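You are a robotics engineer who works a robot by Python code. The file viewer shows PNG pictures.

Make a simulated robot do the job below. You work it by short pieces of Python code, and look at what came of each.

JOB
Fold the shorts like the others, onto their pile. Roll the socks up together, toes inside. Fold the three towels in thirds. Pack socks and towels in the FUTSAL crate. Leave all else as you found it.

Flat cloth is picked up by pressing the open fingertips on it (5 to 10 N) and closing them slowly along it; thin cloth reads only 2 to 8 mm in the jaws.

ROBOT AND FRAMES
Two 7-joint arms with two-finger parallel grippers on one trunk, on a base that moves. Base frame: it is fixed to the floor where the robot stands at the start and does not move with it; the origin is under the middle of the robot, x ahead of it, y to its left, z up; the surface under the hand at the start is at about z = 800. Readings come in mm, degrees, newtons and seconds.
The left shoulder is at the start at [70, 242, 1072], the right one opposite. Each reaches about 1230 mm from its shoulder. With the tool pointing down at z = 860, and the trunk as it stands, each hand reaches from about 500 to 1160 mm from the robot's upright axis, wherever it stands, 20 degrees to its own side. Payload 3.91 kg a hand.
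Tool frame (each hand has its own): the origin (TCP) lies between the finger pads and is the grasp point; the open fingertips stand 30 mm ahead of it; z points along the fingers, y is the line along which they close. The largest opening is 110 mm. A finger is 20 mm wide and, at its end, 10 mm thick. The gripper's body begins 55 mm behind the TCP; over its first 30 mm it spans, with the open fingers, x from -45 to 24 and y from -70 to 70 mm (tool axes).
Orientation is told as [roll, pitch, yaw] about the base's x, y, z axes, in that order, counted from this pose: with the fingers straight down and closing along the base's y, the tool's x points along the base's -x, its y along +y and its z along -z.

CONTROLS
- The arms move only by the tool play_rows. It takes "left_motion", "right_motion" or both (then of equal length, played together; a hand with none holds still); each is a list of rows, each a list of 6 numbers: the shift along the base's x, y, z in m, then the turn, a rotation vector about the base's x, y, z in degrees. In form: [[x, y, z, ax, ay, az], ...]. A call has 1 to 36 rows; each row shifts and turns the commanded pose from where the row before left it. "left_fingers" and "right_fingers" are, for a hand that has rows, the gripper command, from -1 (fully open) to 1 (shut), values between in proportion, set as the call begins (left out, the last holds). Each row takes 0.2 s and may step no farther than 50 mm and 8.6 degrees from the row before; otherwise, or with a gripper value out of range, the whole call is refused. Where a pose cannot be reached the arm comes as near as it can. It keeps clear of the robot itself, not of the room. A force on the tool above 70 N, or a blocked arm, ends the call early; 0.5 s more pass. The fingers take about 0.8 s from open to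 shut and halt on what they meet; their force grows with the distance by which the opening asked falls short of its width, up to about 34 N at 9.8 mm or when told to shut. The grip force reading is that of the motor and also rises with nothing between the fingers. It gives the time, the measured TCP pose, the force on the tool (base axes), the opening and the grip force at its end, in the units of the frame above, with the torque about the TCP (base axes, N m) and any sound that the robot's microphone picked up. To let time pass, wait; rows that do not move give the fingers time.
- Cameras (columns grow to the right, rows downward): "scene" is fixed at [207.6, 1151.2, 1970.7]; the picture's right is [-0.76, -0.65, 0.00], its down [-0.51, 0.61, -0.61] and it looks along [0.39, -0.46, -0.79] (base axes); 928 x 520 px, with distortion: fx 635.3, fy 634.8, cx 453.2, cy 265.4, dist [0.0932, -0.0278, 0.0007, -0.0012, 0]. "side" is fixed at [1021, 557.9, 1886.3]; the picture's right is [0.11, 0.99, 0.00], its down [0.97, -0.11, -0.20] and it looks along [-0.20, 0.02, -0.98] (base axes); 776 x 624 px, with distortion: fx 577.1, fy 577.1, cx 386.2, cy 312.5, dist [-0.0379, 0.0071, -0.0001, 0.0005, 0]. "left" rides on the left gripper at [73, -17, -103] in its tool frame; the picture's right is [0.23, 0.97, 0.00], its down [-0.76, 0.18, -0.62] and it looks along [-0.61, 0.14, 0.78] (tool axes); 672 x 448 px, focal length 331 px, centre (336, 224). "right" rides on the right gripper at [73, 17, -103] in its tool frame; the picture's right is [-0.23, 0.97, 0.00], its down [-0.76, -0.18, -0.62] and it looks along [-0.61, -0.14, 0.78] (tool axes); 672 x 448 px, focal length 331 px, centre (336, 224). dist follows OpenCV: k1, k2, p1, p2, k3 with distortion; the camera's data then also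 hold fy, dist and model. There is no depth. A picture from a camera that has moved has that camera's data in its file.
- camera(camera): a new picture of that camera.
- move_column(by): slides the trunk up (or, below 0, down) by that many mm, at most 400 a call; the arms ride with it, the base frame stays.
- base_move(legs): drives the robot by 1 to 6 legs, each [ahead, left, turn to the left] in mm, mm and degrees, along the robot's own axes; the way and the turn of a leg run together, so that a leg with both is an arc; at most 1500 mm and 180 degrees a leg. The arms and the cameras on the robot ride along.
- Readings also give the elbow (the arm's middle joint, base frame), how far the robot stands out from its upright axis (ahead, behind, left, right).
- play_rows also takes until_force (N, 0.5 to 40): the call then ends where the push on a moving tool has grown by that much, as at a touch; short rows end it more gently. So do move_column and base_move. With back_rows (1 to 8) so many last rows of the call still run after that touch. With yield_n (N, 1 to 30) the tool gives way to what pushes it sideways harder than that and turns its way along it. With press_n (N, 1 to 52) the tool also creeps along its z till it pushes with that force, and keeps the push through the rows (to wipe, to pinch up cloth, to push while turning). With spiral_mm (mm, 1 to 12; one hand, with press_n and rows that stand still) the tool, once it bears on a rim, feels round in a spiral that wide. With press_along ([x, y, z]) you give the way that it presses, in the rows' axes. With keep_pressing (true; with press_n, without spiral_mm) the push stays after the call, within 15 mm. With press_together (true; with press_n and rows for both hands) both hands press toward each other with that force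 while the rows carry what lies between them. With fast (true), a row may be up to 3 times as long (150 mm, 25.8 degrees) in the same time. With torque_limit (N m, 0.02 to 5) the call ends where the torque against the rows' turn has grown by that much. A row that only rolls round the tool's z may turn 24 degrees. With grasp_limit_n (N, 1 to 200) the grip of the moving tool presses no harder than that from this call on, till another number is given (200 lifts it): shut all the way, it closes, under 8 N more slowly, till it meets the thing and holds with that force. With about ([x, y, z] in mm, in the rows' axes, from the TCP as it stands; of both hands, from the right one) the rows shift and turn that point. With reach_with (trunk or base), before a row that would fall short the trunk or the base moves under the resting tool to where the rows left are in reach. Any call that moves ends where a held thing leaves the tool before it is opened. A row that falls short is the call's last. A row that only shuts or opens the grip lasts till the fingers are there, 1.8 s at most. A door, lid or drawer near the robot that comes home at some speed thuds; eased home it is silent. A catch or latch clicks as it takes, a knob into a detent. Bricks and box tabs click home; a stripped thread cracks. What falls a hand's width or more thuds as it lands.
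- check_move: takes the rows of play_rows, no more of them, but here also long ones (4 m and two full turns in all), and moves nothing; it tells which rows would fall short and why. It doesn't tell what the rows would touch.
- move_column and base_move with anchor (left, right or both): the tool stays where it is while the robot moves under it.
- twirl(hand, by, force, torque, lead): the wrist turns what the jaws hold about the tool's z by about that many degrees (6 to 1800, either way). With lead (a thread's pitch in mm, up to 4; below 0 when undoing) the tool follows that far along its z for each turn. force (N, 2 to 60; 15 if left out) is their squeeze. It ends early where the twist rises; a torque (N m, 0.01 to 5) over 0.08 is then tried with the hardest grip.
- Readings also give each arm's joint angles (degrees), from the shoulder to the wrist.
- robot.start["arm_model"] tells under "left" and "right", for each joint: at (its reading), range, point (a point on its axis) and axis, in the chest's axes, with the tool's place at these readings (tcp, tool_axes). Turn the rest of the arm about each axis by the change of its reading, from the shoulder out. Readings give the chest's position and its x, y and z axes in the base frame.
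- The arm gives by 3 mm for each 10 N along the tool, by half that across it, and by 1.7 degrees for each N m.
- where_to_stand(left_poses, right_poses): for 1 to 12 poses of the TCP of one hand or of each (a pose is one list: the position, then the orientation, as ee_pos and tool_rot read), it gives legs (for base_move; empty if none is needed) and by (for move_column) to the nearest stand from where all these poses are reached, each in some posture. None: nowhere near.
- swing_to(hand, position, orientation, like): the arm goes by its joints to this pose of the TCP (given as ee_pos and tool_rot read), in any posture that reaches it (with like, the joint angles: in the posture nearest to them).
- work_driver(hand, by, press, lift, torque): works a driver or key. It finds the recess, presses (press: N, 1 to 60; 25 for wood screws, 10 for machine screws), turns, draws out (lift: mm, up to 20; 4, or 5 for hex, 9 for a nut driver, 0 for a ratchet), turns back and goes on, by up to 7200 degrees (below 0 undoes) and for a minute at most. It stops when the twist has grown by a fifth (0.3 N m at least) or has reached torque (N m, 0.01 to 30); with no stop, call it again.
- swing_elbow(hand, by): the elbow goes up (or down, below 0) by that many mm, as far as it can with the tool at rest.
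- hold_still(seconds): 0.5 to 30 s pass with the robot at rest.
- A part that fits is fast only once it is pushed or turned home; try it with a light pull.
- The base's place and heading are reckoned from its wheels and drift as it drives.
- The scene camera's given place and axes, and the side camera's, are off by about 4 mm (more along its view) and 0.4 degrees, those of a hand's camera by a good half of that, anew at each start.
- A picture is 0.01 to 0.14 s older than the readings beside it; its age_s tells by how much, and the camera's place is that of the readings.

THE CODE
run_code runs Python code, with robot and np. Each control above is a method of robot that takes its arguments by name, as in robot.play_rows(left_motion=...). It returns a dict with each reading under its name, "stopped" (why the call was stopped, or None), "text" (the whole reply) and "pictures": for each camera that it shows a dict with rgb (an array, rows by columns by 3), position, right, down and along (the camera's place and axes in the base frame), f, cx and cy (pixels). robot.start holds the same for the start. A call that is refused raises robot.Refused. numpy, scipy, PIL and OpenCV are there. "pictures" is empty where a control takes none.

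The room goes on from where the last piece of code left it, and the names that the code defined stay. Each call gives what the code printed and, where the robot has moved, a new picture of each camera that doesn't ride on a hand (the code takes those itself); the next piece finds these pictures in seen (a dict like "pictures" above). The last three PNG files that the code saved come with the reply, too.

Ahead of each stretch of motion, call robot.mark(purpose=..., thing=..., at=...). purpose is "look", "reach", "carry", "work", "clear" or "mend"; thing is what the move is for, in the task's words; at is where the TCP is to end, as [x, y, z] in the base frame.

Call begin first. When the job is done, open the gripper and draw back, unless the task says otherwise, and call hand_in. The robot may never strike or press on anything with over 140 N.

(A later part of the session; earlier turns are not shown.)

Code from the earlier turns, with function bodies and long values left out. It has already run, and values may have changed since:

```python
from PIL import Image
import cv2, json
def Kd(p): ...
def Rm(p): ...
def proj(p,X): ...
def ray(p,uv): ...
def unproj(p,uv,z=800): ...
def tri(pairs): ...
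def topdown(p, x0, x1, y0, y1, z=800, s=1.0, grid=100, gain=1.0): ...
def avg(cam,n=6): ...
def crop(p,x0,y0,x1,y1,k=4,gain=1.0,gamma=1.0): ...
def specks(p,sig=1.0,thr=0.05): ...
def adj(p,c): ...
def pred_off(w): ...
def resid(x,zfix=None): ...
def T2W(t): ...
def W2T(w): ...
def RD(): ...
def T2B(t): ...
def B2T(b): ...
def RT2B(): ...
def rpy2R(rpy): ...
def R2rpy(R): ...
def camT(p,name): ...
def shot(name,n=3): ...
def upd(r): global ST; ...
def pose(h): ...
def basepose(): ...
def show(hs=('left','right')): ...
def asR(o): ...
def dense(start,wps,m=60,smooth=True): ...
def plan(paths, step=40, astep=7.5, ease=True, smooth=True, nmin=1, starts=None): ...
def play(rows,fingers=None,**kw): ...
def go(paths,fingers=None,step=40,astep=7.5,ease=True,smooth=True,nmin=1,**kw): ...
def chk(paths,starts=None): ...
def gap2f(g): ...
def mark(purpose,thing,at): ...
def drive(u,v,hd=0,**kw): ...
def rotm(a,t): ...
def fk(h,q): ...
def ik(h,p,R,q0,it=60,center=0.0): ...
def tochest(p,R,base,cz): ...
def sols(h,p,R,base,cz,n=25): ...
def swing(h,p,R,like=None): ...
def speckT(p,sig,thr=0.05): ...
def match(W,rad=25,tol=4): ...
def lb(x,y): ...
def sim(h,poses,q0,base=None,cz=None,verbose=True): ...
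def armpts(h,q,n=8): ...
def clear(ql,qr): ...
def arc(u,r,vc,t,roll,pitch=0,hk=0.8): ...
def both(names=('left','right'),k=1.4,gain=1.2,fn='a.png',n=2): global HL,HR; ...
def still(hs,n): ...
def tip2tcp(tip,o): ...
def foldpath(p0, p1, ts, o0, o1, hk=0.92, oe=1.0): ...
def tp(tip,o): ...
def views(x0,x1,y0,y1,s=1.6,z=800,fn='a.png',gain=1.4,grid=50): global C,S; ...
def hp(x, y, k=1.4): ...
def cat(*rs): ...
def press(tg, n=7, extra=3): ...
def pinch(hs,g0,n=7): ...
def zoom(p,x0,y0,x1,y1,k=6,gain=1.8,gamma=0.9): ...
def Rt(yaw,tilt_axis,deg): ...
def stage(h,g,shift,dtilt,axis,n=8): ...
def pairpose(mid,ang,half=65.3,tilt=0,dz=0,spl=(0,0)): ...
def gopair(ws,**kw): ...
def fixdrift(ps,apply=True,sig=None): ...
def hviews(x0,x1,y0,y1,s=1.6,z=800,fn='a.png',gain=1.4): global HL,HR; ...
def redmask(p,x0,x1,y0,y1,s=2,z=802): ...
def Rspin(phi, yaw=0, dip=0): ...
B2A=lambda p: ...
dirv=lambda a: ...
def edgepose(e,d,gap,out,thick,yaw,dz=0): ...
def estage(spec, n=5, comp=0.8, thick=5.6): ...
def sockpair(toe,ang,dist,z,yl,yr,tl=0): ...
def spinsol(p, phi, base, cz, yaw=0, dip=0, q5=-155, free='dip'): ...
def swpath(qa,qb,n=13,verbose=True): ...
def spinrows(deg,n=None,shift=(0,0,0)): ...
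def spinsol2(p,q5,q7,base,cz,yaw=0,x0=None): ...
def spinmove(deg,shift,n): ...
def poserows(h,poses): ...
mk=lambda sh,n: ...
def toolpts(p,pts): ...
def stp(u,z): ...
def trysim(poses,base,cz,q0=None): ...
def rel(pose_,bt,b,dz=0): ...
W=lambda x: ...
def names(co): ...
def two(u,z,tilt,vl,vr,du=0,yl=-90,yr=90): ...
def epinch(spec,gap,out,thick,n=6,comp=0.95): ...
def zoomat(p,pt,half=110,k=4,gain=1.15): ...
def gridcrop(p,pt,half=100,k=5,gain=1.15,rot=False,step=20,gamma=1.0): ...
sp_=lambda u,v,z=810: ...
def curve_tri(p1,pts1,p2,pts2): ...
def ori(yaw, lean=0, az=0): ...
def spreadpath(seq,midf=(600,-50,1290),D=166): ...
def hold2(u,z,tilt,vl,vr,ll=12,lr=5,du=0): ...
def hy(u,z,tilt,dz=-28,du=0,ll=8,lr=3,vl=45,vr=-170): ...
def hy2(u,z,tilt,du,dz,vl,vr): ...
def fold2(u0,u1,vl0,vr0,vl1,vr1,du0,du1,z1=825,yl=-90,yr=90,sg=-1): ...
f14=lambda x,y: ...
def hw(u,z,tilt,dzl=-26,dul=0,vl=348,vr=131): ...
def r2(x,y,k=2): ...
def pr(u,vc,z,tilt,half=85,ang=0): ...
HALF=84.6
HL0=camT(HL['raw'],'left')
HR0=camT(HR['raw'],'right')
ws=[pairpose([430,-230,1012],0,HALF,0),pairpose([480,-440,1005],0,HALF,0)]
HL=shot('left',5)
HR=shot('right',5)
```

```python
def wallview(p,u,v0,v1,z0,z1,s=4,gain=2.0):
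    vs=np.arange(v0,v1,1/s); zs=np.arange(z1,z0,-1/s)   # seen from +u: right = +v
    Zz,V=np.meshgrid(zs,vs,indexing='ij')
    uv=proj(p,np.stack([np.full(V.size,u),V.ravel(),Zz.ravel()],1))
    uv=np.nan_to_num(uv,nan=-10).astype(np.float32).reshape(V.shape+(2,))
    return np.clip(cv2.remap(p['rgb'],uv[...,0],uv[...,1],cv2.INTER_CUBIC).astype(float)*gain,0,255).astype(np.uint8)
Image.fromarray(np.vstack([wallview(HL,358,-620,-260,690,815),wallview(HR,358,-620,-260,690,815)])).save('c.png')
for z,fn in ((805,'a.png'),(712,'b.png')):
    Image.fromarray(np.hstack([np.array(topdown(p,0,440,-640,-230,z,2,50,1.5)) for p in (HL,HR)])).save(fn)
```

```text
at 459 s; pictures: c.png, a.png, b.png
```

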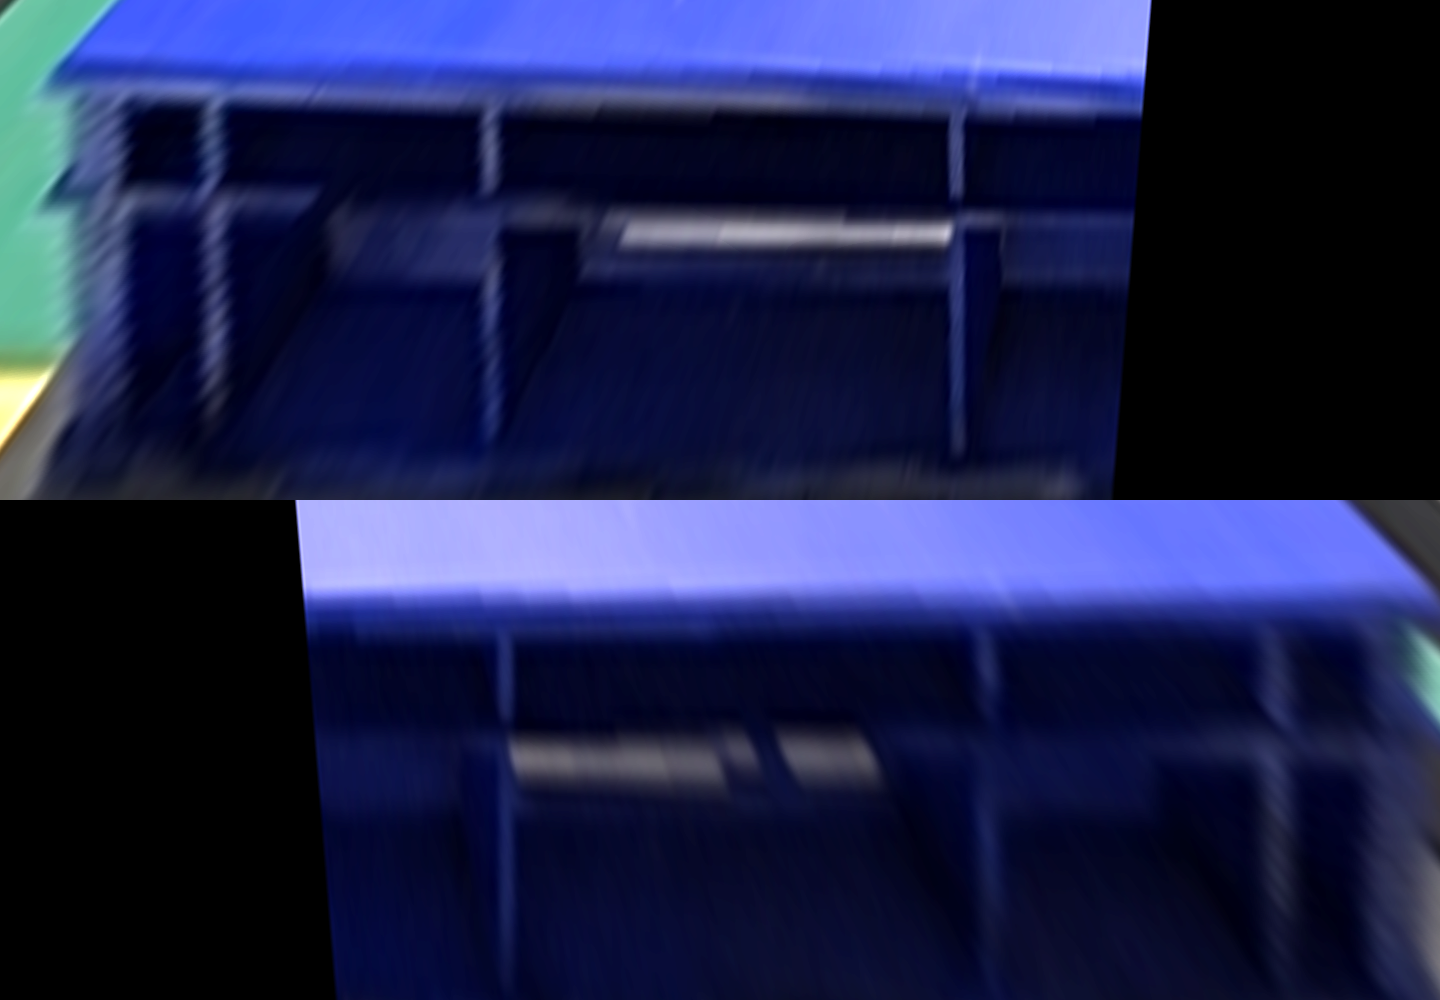

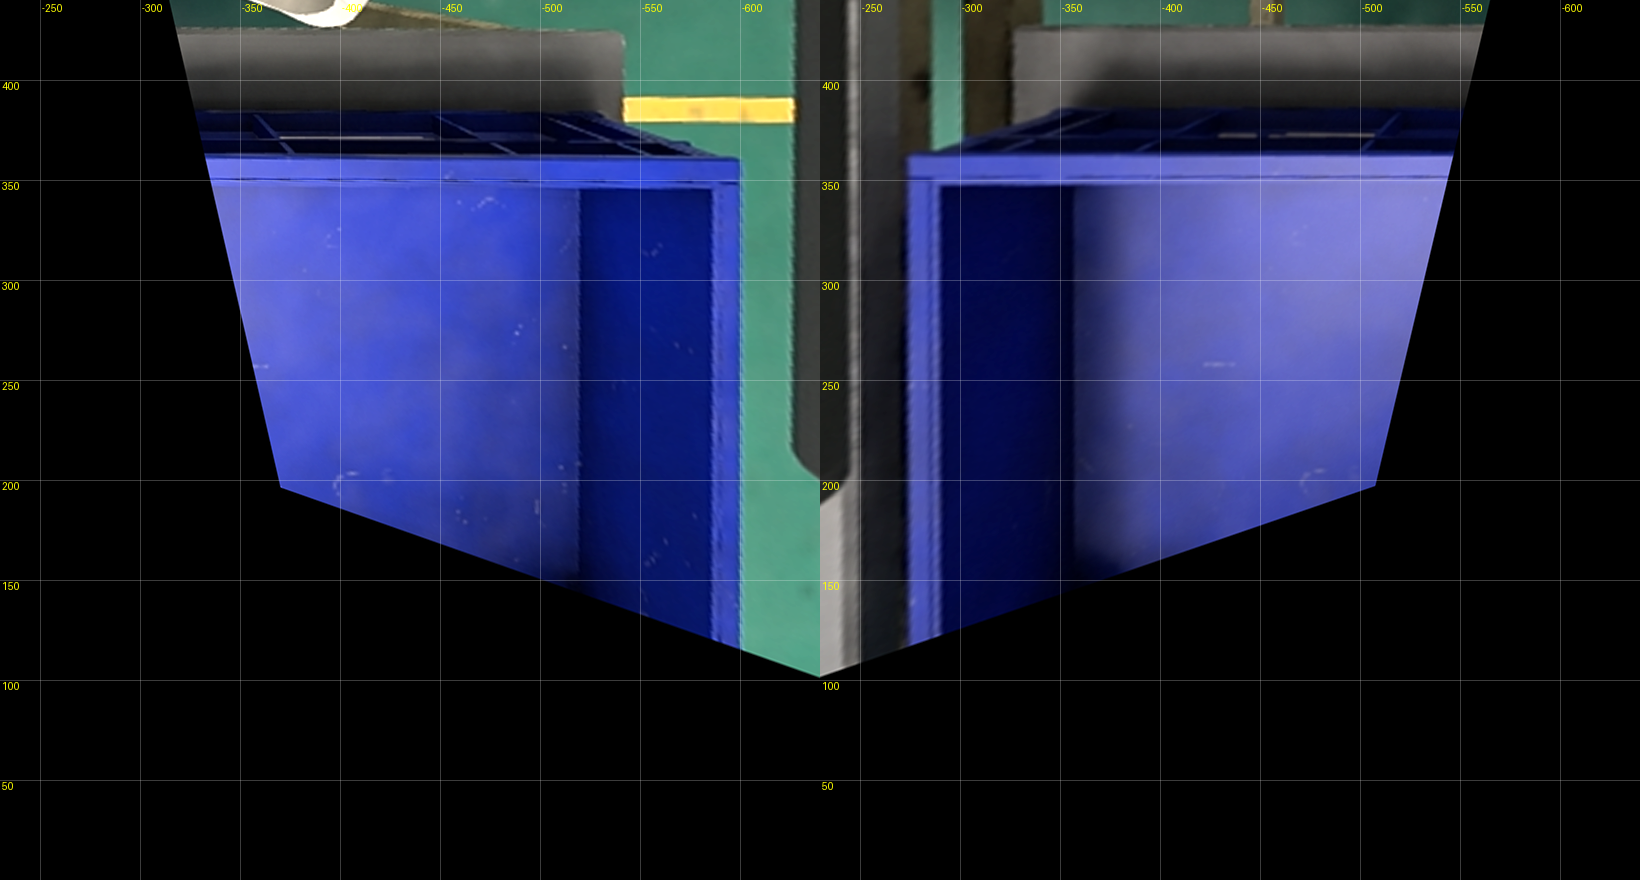

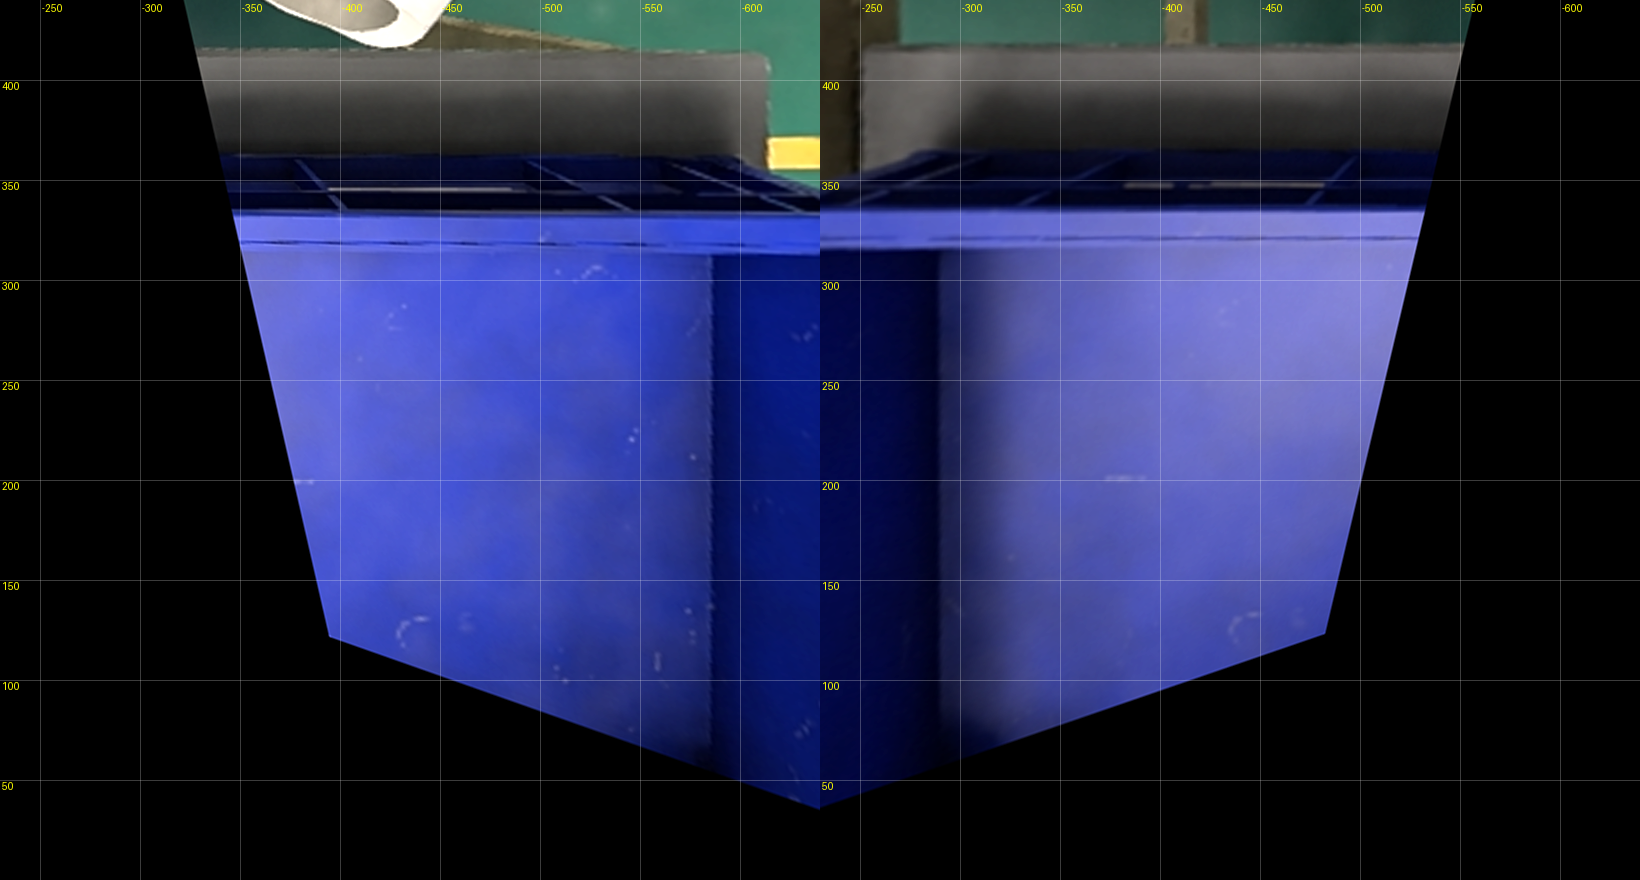

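```python
VC=-440.5
ws=[pairpose([370,VC,985],0,HALF,0),pairpose([312,VC,935],0,HALF,0),pairpose([310,VC,885],0,HALF,-2),pairpose([321,VC,842],0,HALF,-4)]
mark('carry','white towel (into the FUTSAL crate)',pairpose([220,VC,721],0,HALF,-18)[0][0])
gopair(ws,step=28,astep=6)
show()
HL=shot('left',4); HR=shot('right',4)
Image.fromarray(np.hstack([np.array(crop(HL,0,0,672,330,1.4,1.2).rotate(180)),np.array(crop(HR,0,0,672,330,1.4,1.2).rotate(180))])).save('b.png')
Image.fromarray(np.hstack([np.array(topdown(p,150,400,-620,-260,705,2.4,50,1.3)) for p in (HL,HR)])).save('a.png')
```

```text
t 462.5 stopped None base [-4.000e+02 -1.777e+02  3.000e-01] chest z 1358.0
left [ 318.1 -354.9  872.3] [  3.7   0.1 -89.8] F [ 0.3 -0.9  0.1] gap 7.0 grip 28.7 q [85, 6, -116, 87, 81, -63, -4] elb [ 206.   87. 1295.]
right [ 319.7 -524.4  871.6] [-3.8  0.1 90.2] F [-0.5  0.7 -1.2] gap 10.7 grip 32.9 q [71, 58, -98, 104, 70, -67, -38] elb [ -29. -856. 1252.]
at 463 s; pictures: scene, side, b.png, a.png
```

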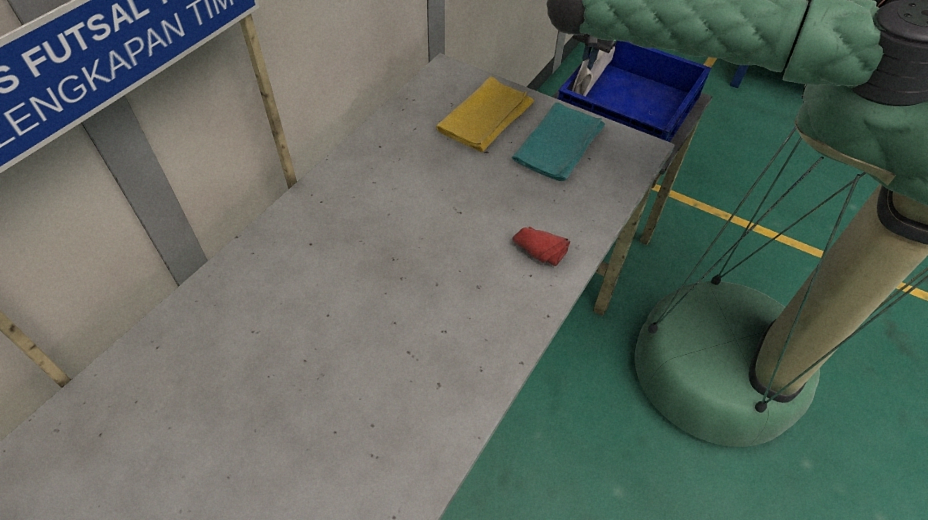

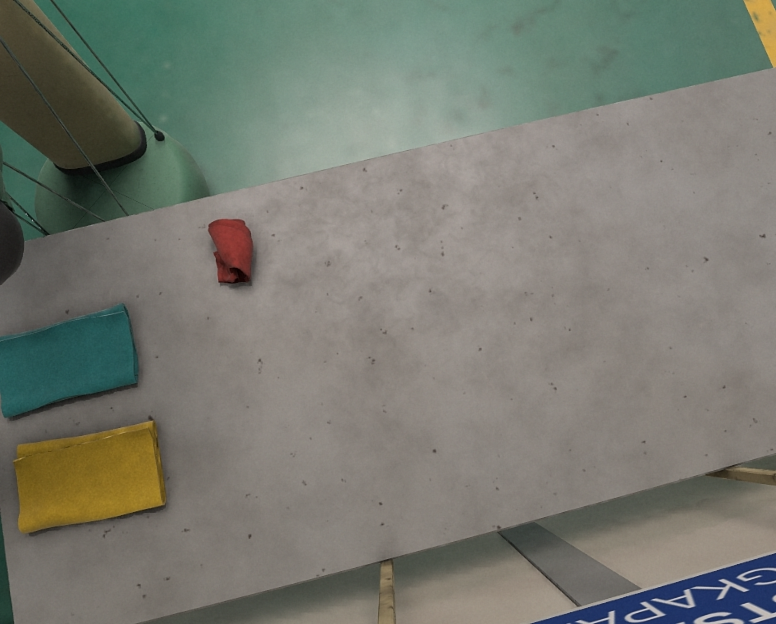

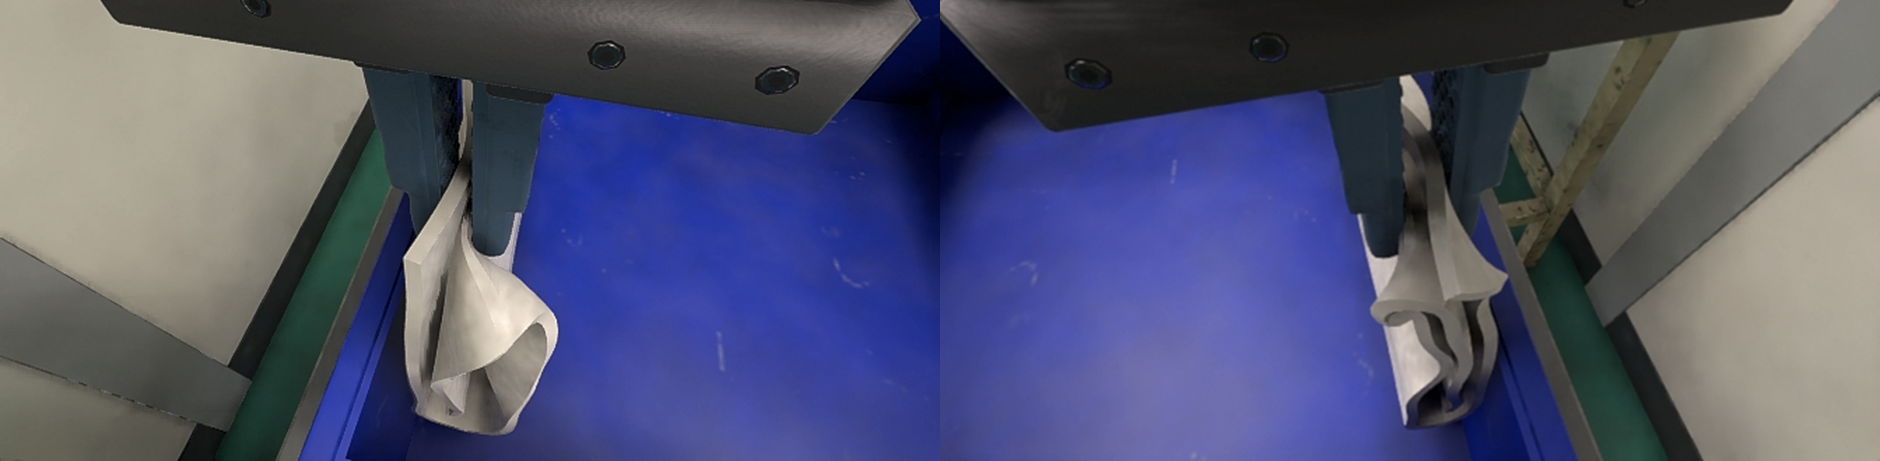

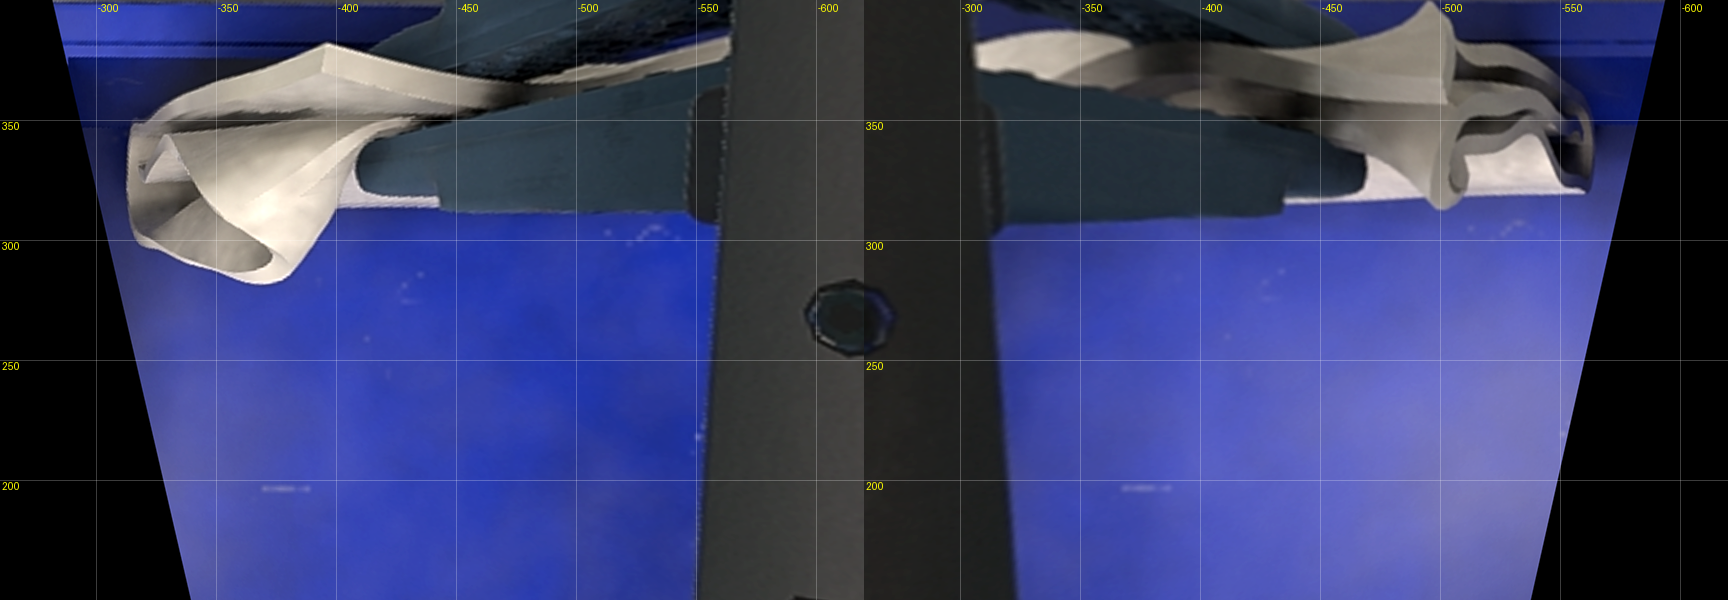

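```python
ws=[pairpose([316,VC,823],0,HALF,-6),pairpose([290,VC,808],0,HALF,-10),pairpose([258,VC,785],0,HALF,-14),pairpose([233,VC,755],0,HALF,-17),pairpose([219,VC,721],0,HALF,-18)]
gopair(ws,step=20,astep=5)
show()
HL=shot('left',4); HR=shot('right',4)
Image.fromarray(np.hstack([np.array(crop(HL,0,0,672,330,1.4,1.2).rotate(180)),np.array(crop(HR,0,0,672,330,1.4,1.2).rotate(180))])).save('b.png')
SC=shot('scene',4)
gridcrop(SC,(200,-440,780),85,6,1.3,False,gamma=0.9).save('a.png')
```

```text
t 465.2 stopped None base [-4.000e+02 -1.777e+02  3.000e-01] chest z 1359.1
left [ 209.5 -355.4  751.6] [ 18.1   0.  -90.1] F [-0.  -0.2  4.1] gap 7.0 grip 29.3 q [78, 2, -126, 95, 52, -61, 23] elb [ 194.   53. 1229.]
right [ 209.5 -524.2  750.3] [-17.9   0.   89.9] F [-0.8  0.6  0.6] gap 10.0 grip 31.1 q [58, 62, -102, 112, 37, -53, -18] elb [ -89. -878. 1200.]
at 465 s; pictures: scene, side, b.png, a.png
```

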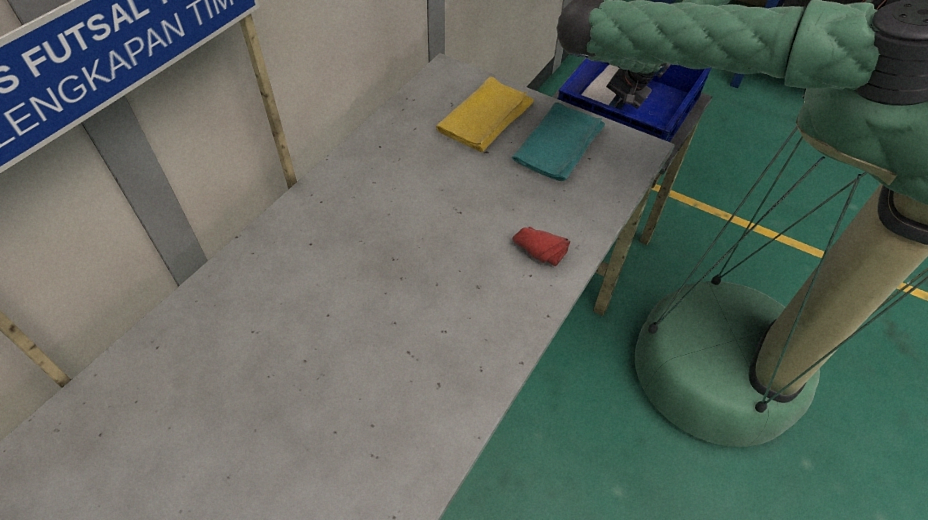

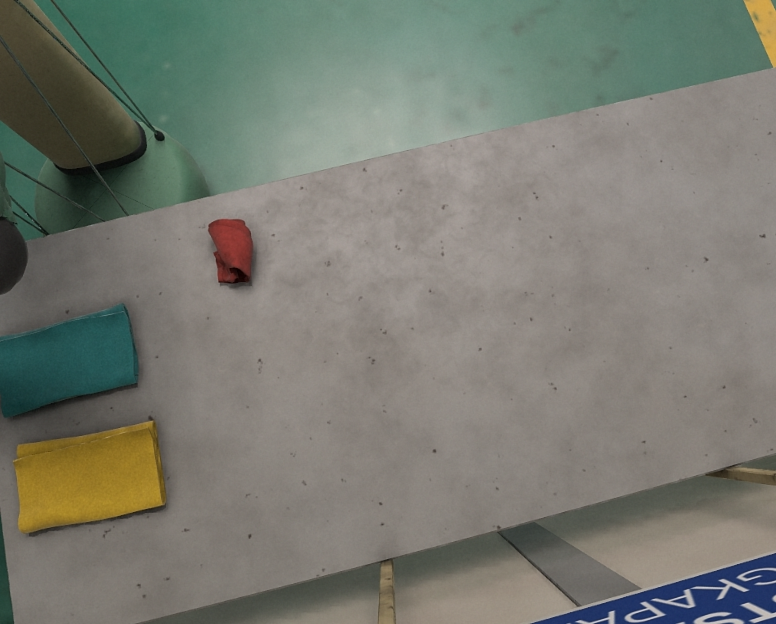

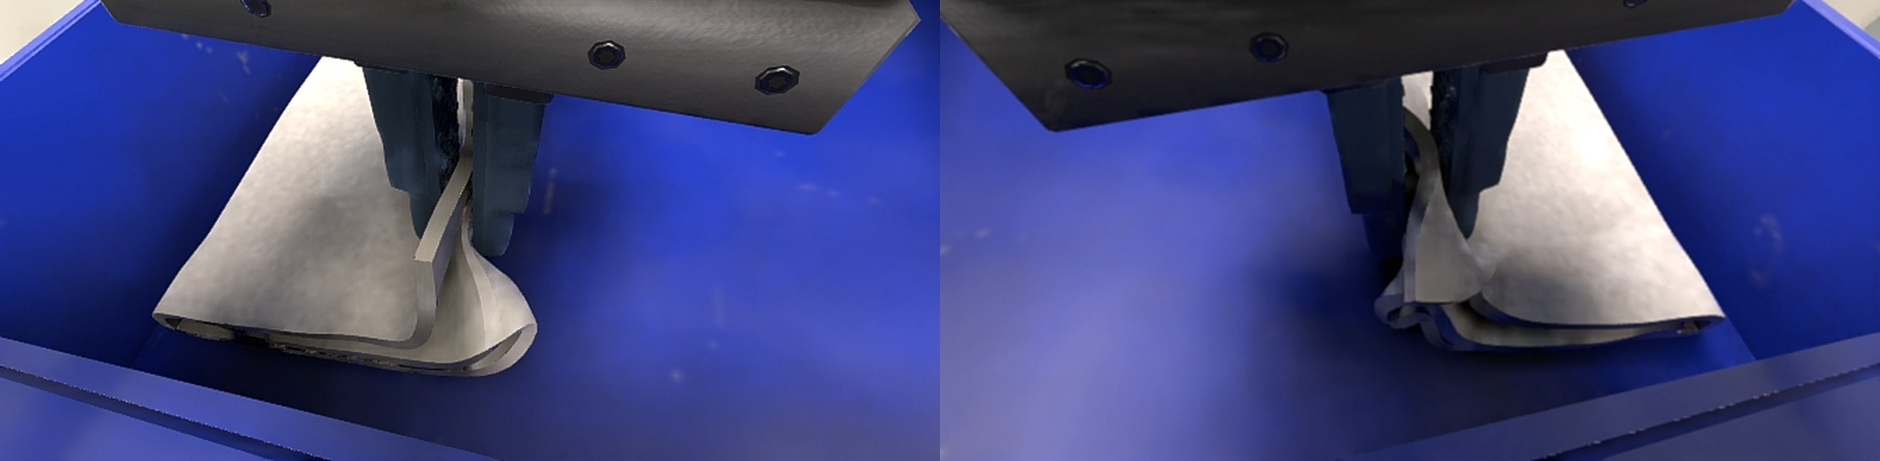

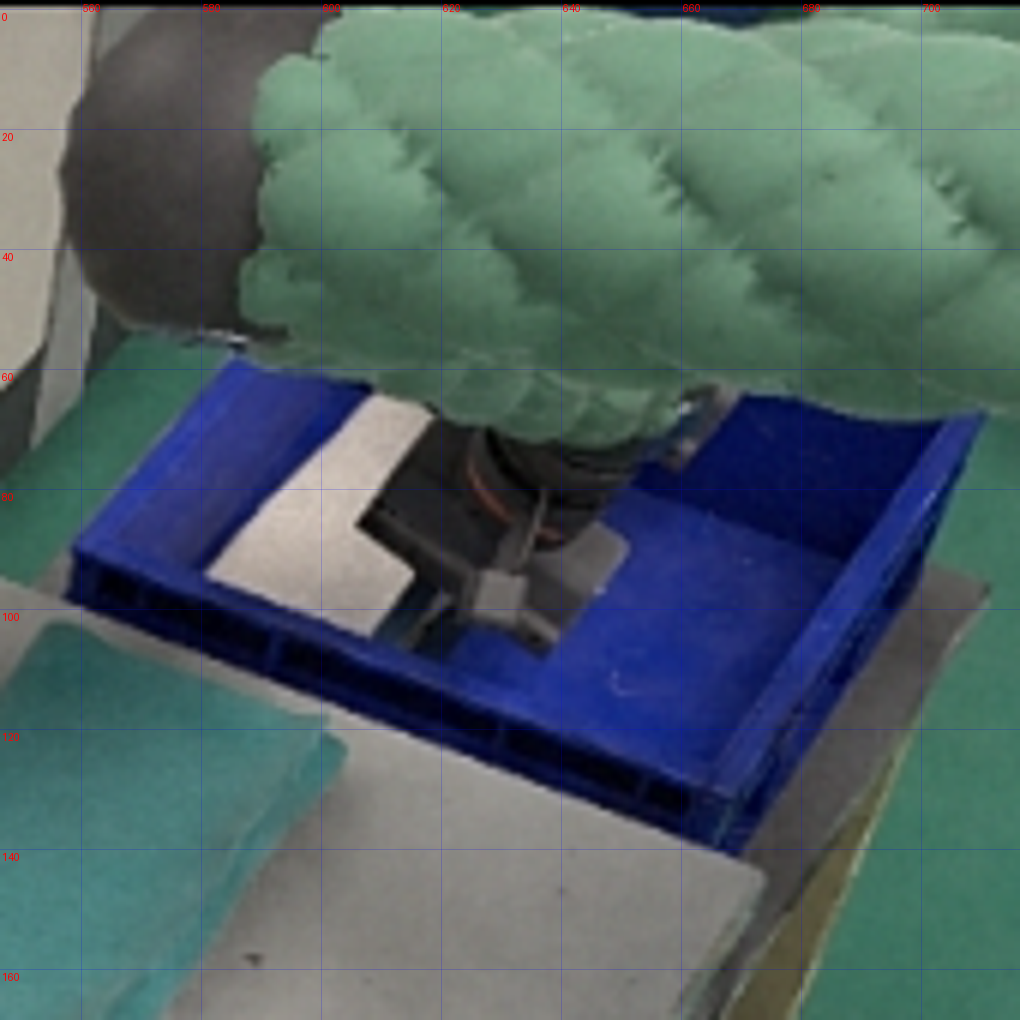

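```python
def letgo(u,z,G=50,vc=VC,half=HALF,top=(190,-425,862)):
    ws=[pairpose([u-4,vc,z+4],0,half,-18),pairpose([u-14,vc,z+9],0,half,-18),pairpose([u-25,vc,z+15],0,half,-18),pairpose([u-35,vc,z+28],0,half,-17)]
    rows={'left':poserows('left',[w[0] for w in ws]),'right':poserows('right',[w[1] for w in ws])}
    p0=np.array([u-35,vc,z+28.]); p1=np.array(top,float); n=max(2,int(np.ceil((p1[2]-p0[2])/32)))
    for i in range(1,n+1):
        f=i/n; q=p0+(p1-p0)*np.array([f*f,f*f,f]); ws.append(pairpose(q,0,half,-17+8*f))
    rows={'left':poserows('left',[w[0] for w in ws]),'right':poserows('right',[w[1] for w in ws])}
    return play(rows,{'left':gap2f(G),'right':gap2f(G)}),ws
mark('clear','white towel',pairpose([190,-425,862],0,HALF,-9)[0][0])
letgo(219,721,50)
show()
HL=shot('left',4); HR=shot('right',4)
Image.fromarray(np.hstack([np.array(crop(HL,0,0,672,330,1.4,1.2).rotate(180)),np.array(crop(HR,0,0,672,330,1.4,1.2).rotate(180))])).save('b.png')
Image.fromarray(np.hstack([np.array(topdown(p,120,400,-620,-260,720,2.4,50,1.2)) for p in (HL,HR)])).save('a.png')
```

```text
t 467.9 stopped None base [-4.000e+02 -1.777e+02  3.000e-01] chest z 1358.3
left [ 185.3 -339.8  889.8] [  9.3  -0.2 -90. ] F [ 0.5 -0.2  0.2] gap 50.3 grip 0.1 q [88, 7, -119, 107, 68, -65, 18] elb [ 207.  102. 1320.]
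right [ 185.3 -509.2  891. ] [-9.2  0.1 89.9] F [-0.5 -0.1 -0.7] gap 50.0 grip 0.0 q [67, 67, -98, 124, 56, -67, -25] elb [-106. -902. 1259.]
at 468 s; pictures: scene, side, b.png, a.png
```

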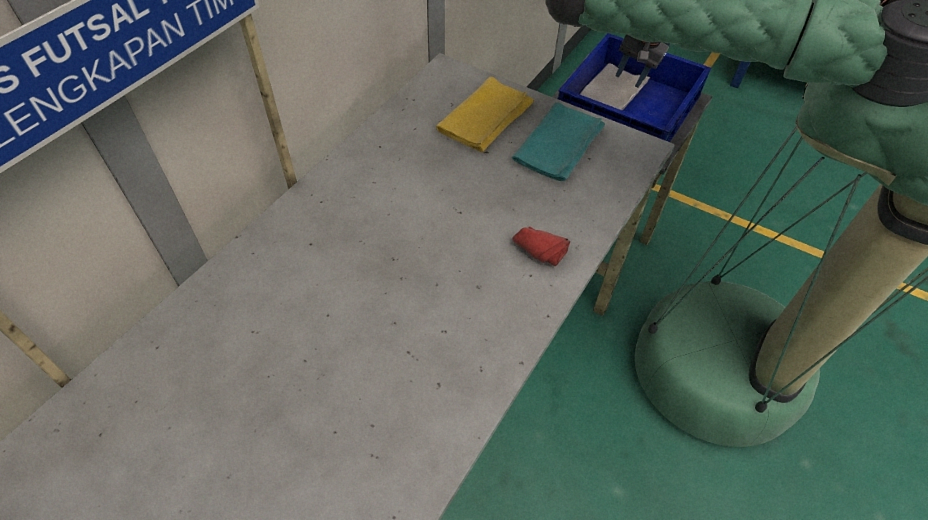

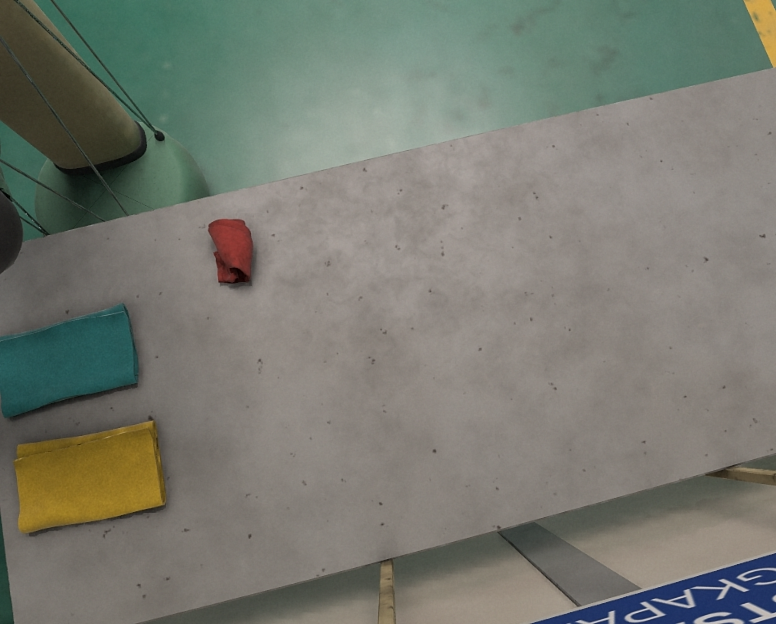

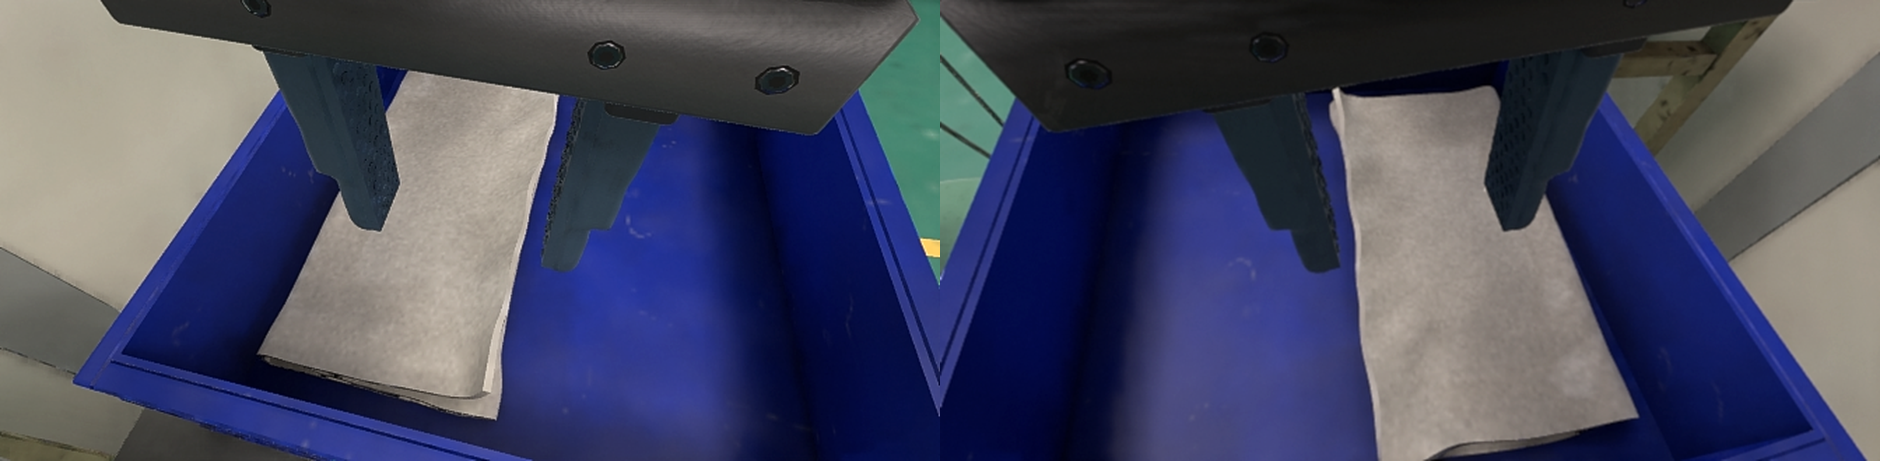

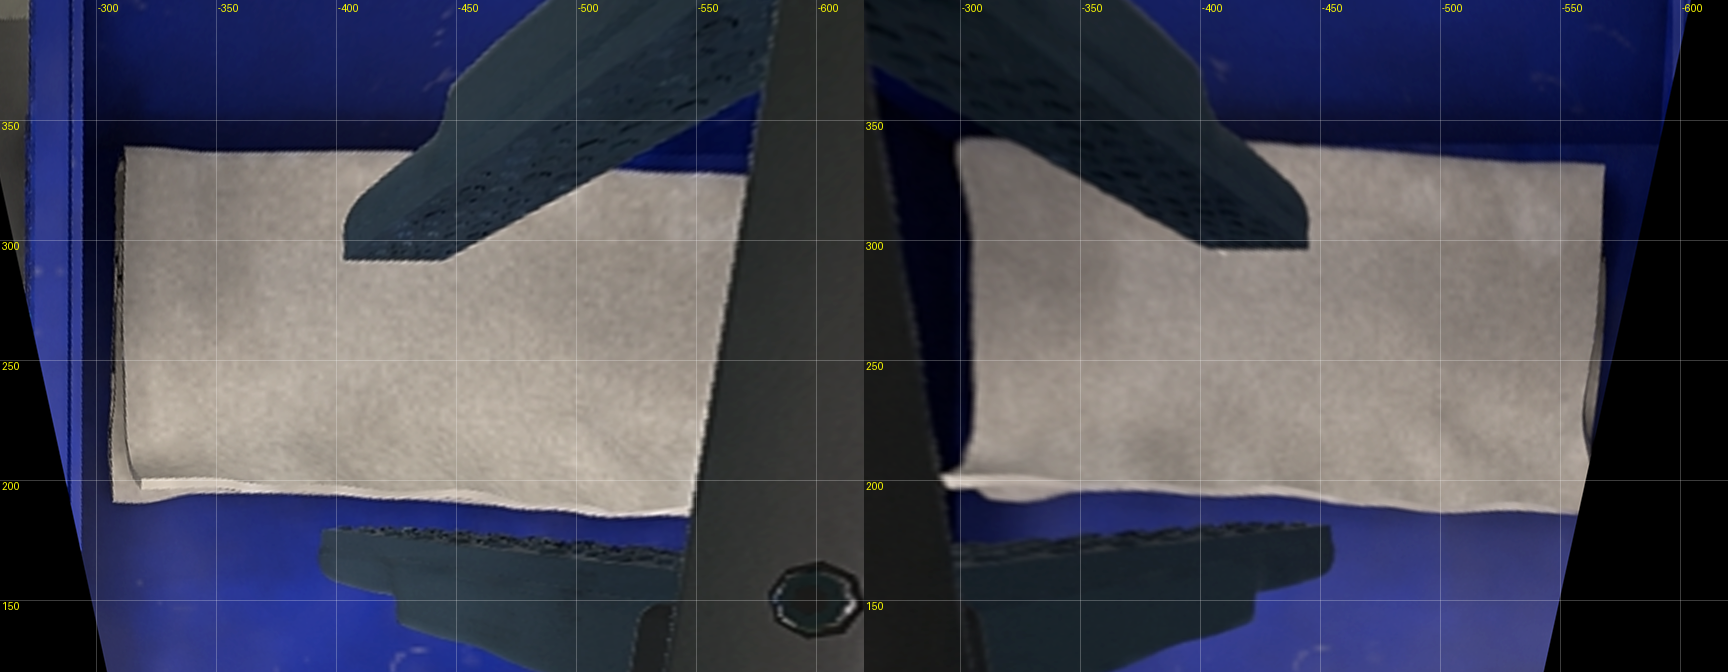

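```python
S=shot('side',4)
Image.fromarray(np.hstack([np.array(topdown(p,150,600,-230,110,812,1.9,50,1.3)) for p in (HL0,HR0,S)])).save('a.png')
```

```text
at 468 s; pictures: a.png
```

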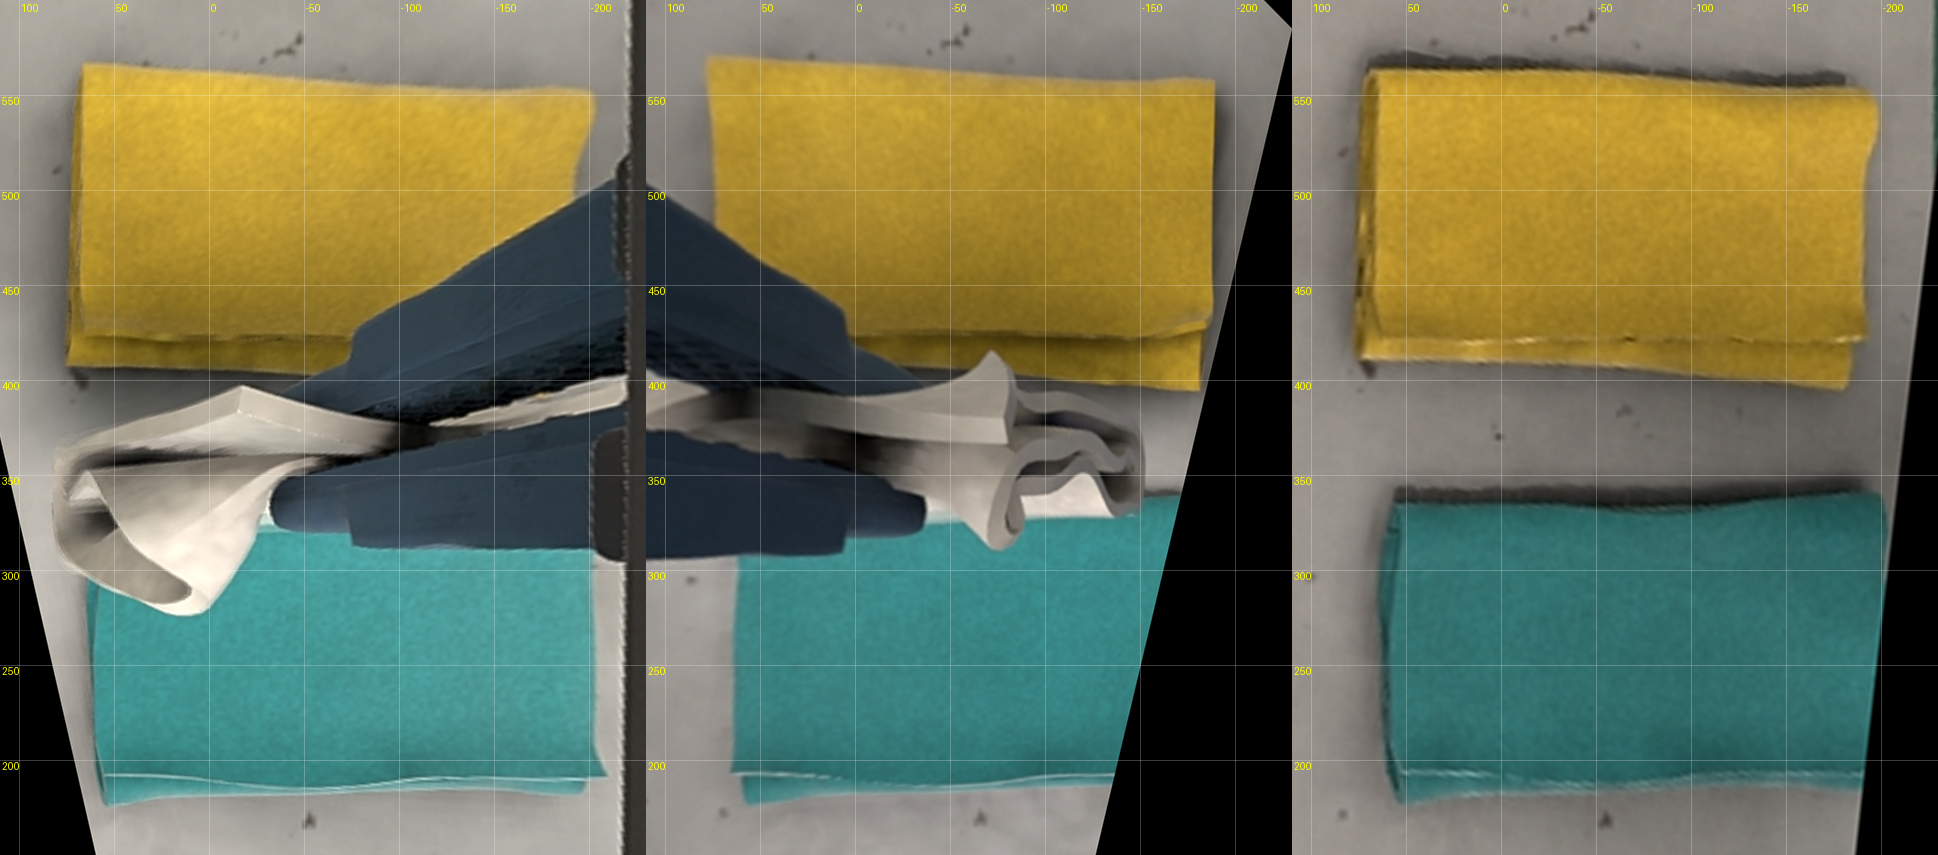

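```python
d=dirv(181); eL=(181,15); eR=(185,-155); G=50
hvL=edgepose(eL,d,G,6,8.4,-89,30); hvR=edgepose(eR,d,G,6,8.4,91,30)
mark('reach','teal towel (folded, near edge)',hvL[0]-[0,0,30])
gopair([pairpose([196,-330,880],0,HALF,-9),pairpose([198,-150,872],0.6,HALF,-9),(hvL,hvR)],step=42,astep=6)
show()
both(k=1.4,gain=1.1,fn='b.png')
ims=[topdown(HL,150,270,-35,75,812,5,20,1.3),topdown(HR,150,270,-215,-105,812,5,20,1.3)]
Image.fromarray(np.hstack([np.array(i) for i in ims])).save('a.png')
```

```text
t 471.1 stopped None base [-4.000e+02 -1.777e+02  3.000e-01] chest z 1359.4
left [196.   14.6 863.8] [  8.3   0.1 -89.2] F [ 0.1 -0.1  0.3] gap 50.3 grip 0.0 q [87, 45, -125, 121, 57, -59, -2] elb [  68.  429. 1321.]
right [ 199.  -155.2  863.8] [-8.5 -0.1 90.8] F [-0.4 -0.1 -0.5] gap 50.0 grip 0.1 q [65, 29, -98, 113, 53, -81, -1] elb [ 114. -647. 1151.]
at 471 s; pictures: scene, side, b.png, a.png
```

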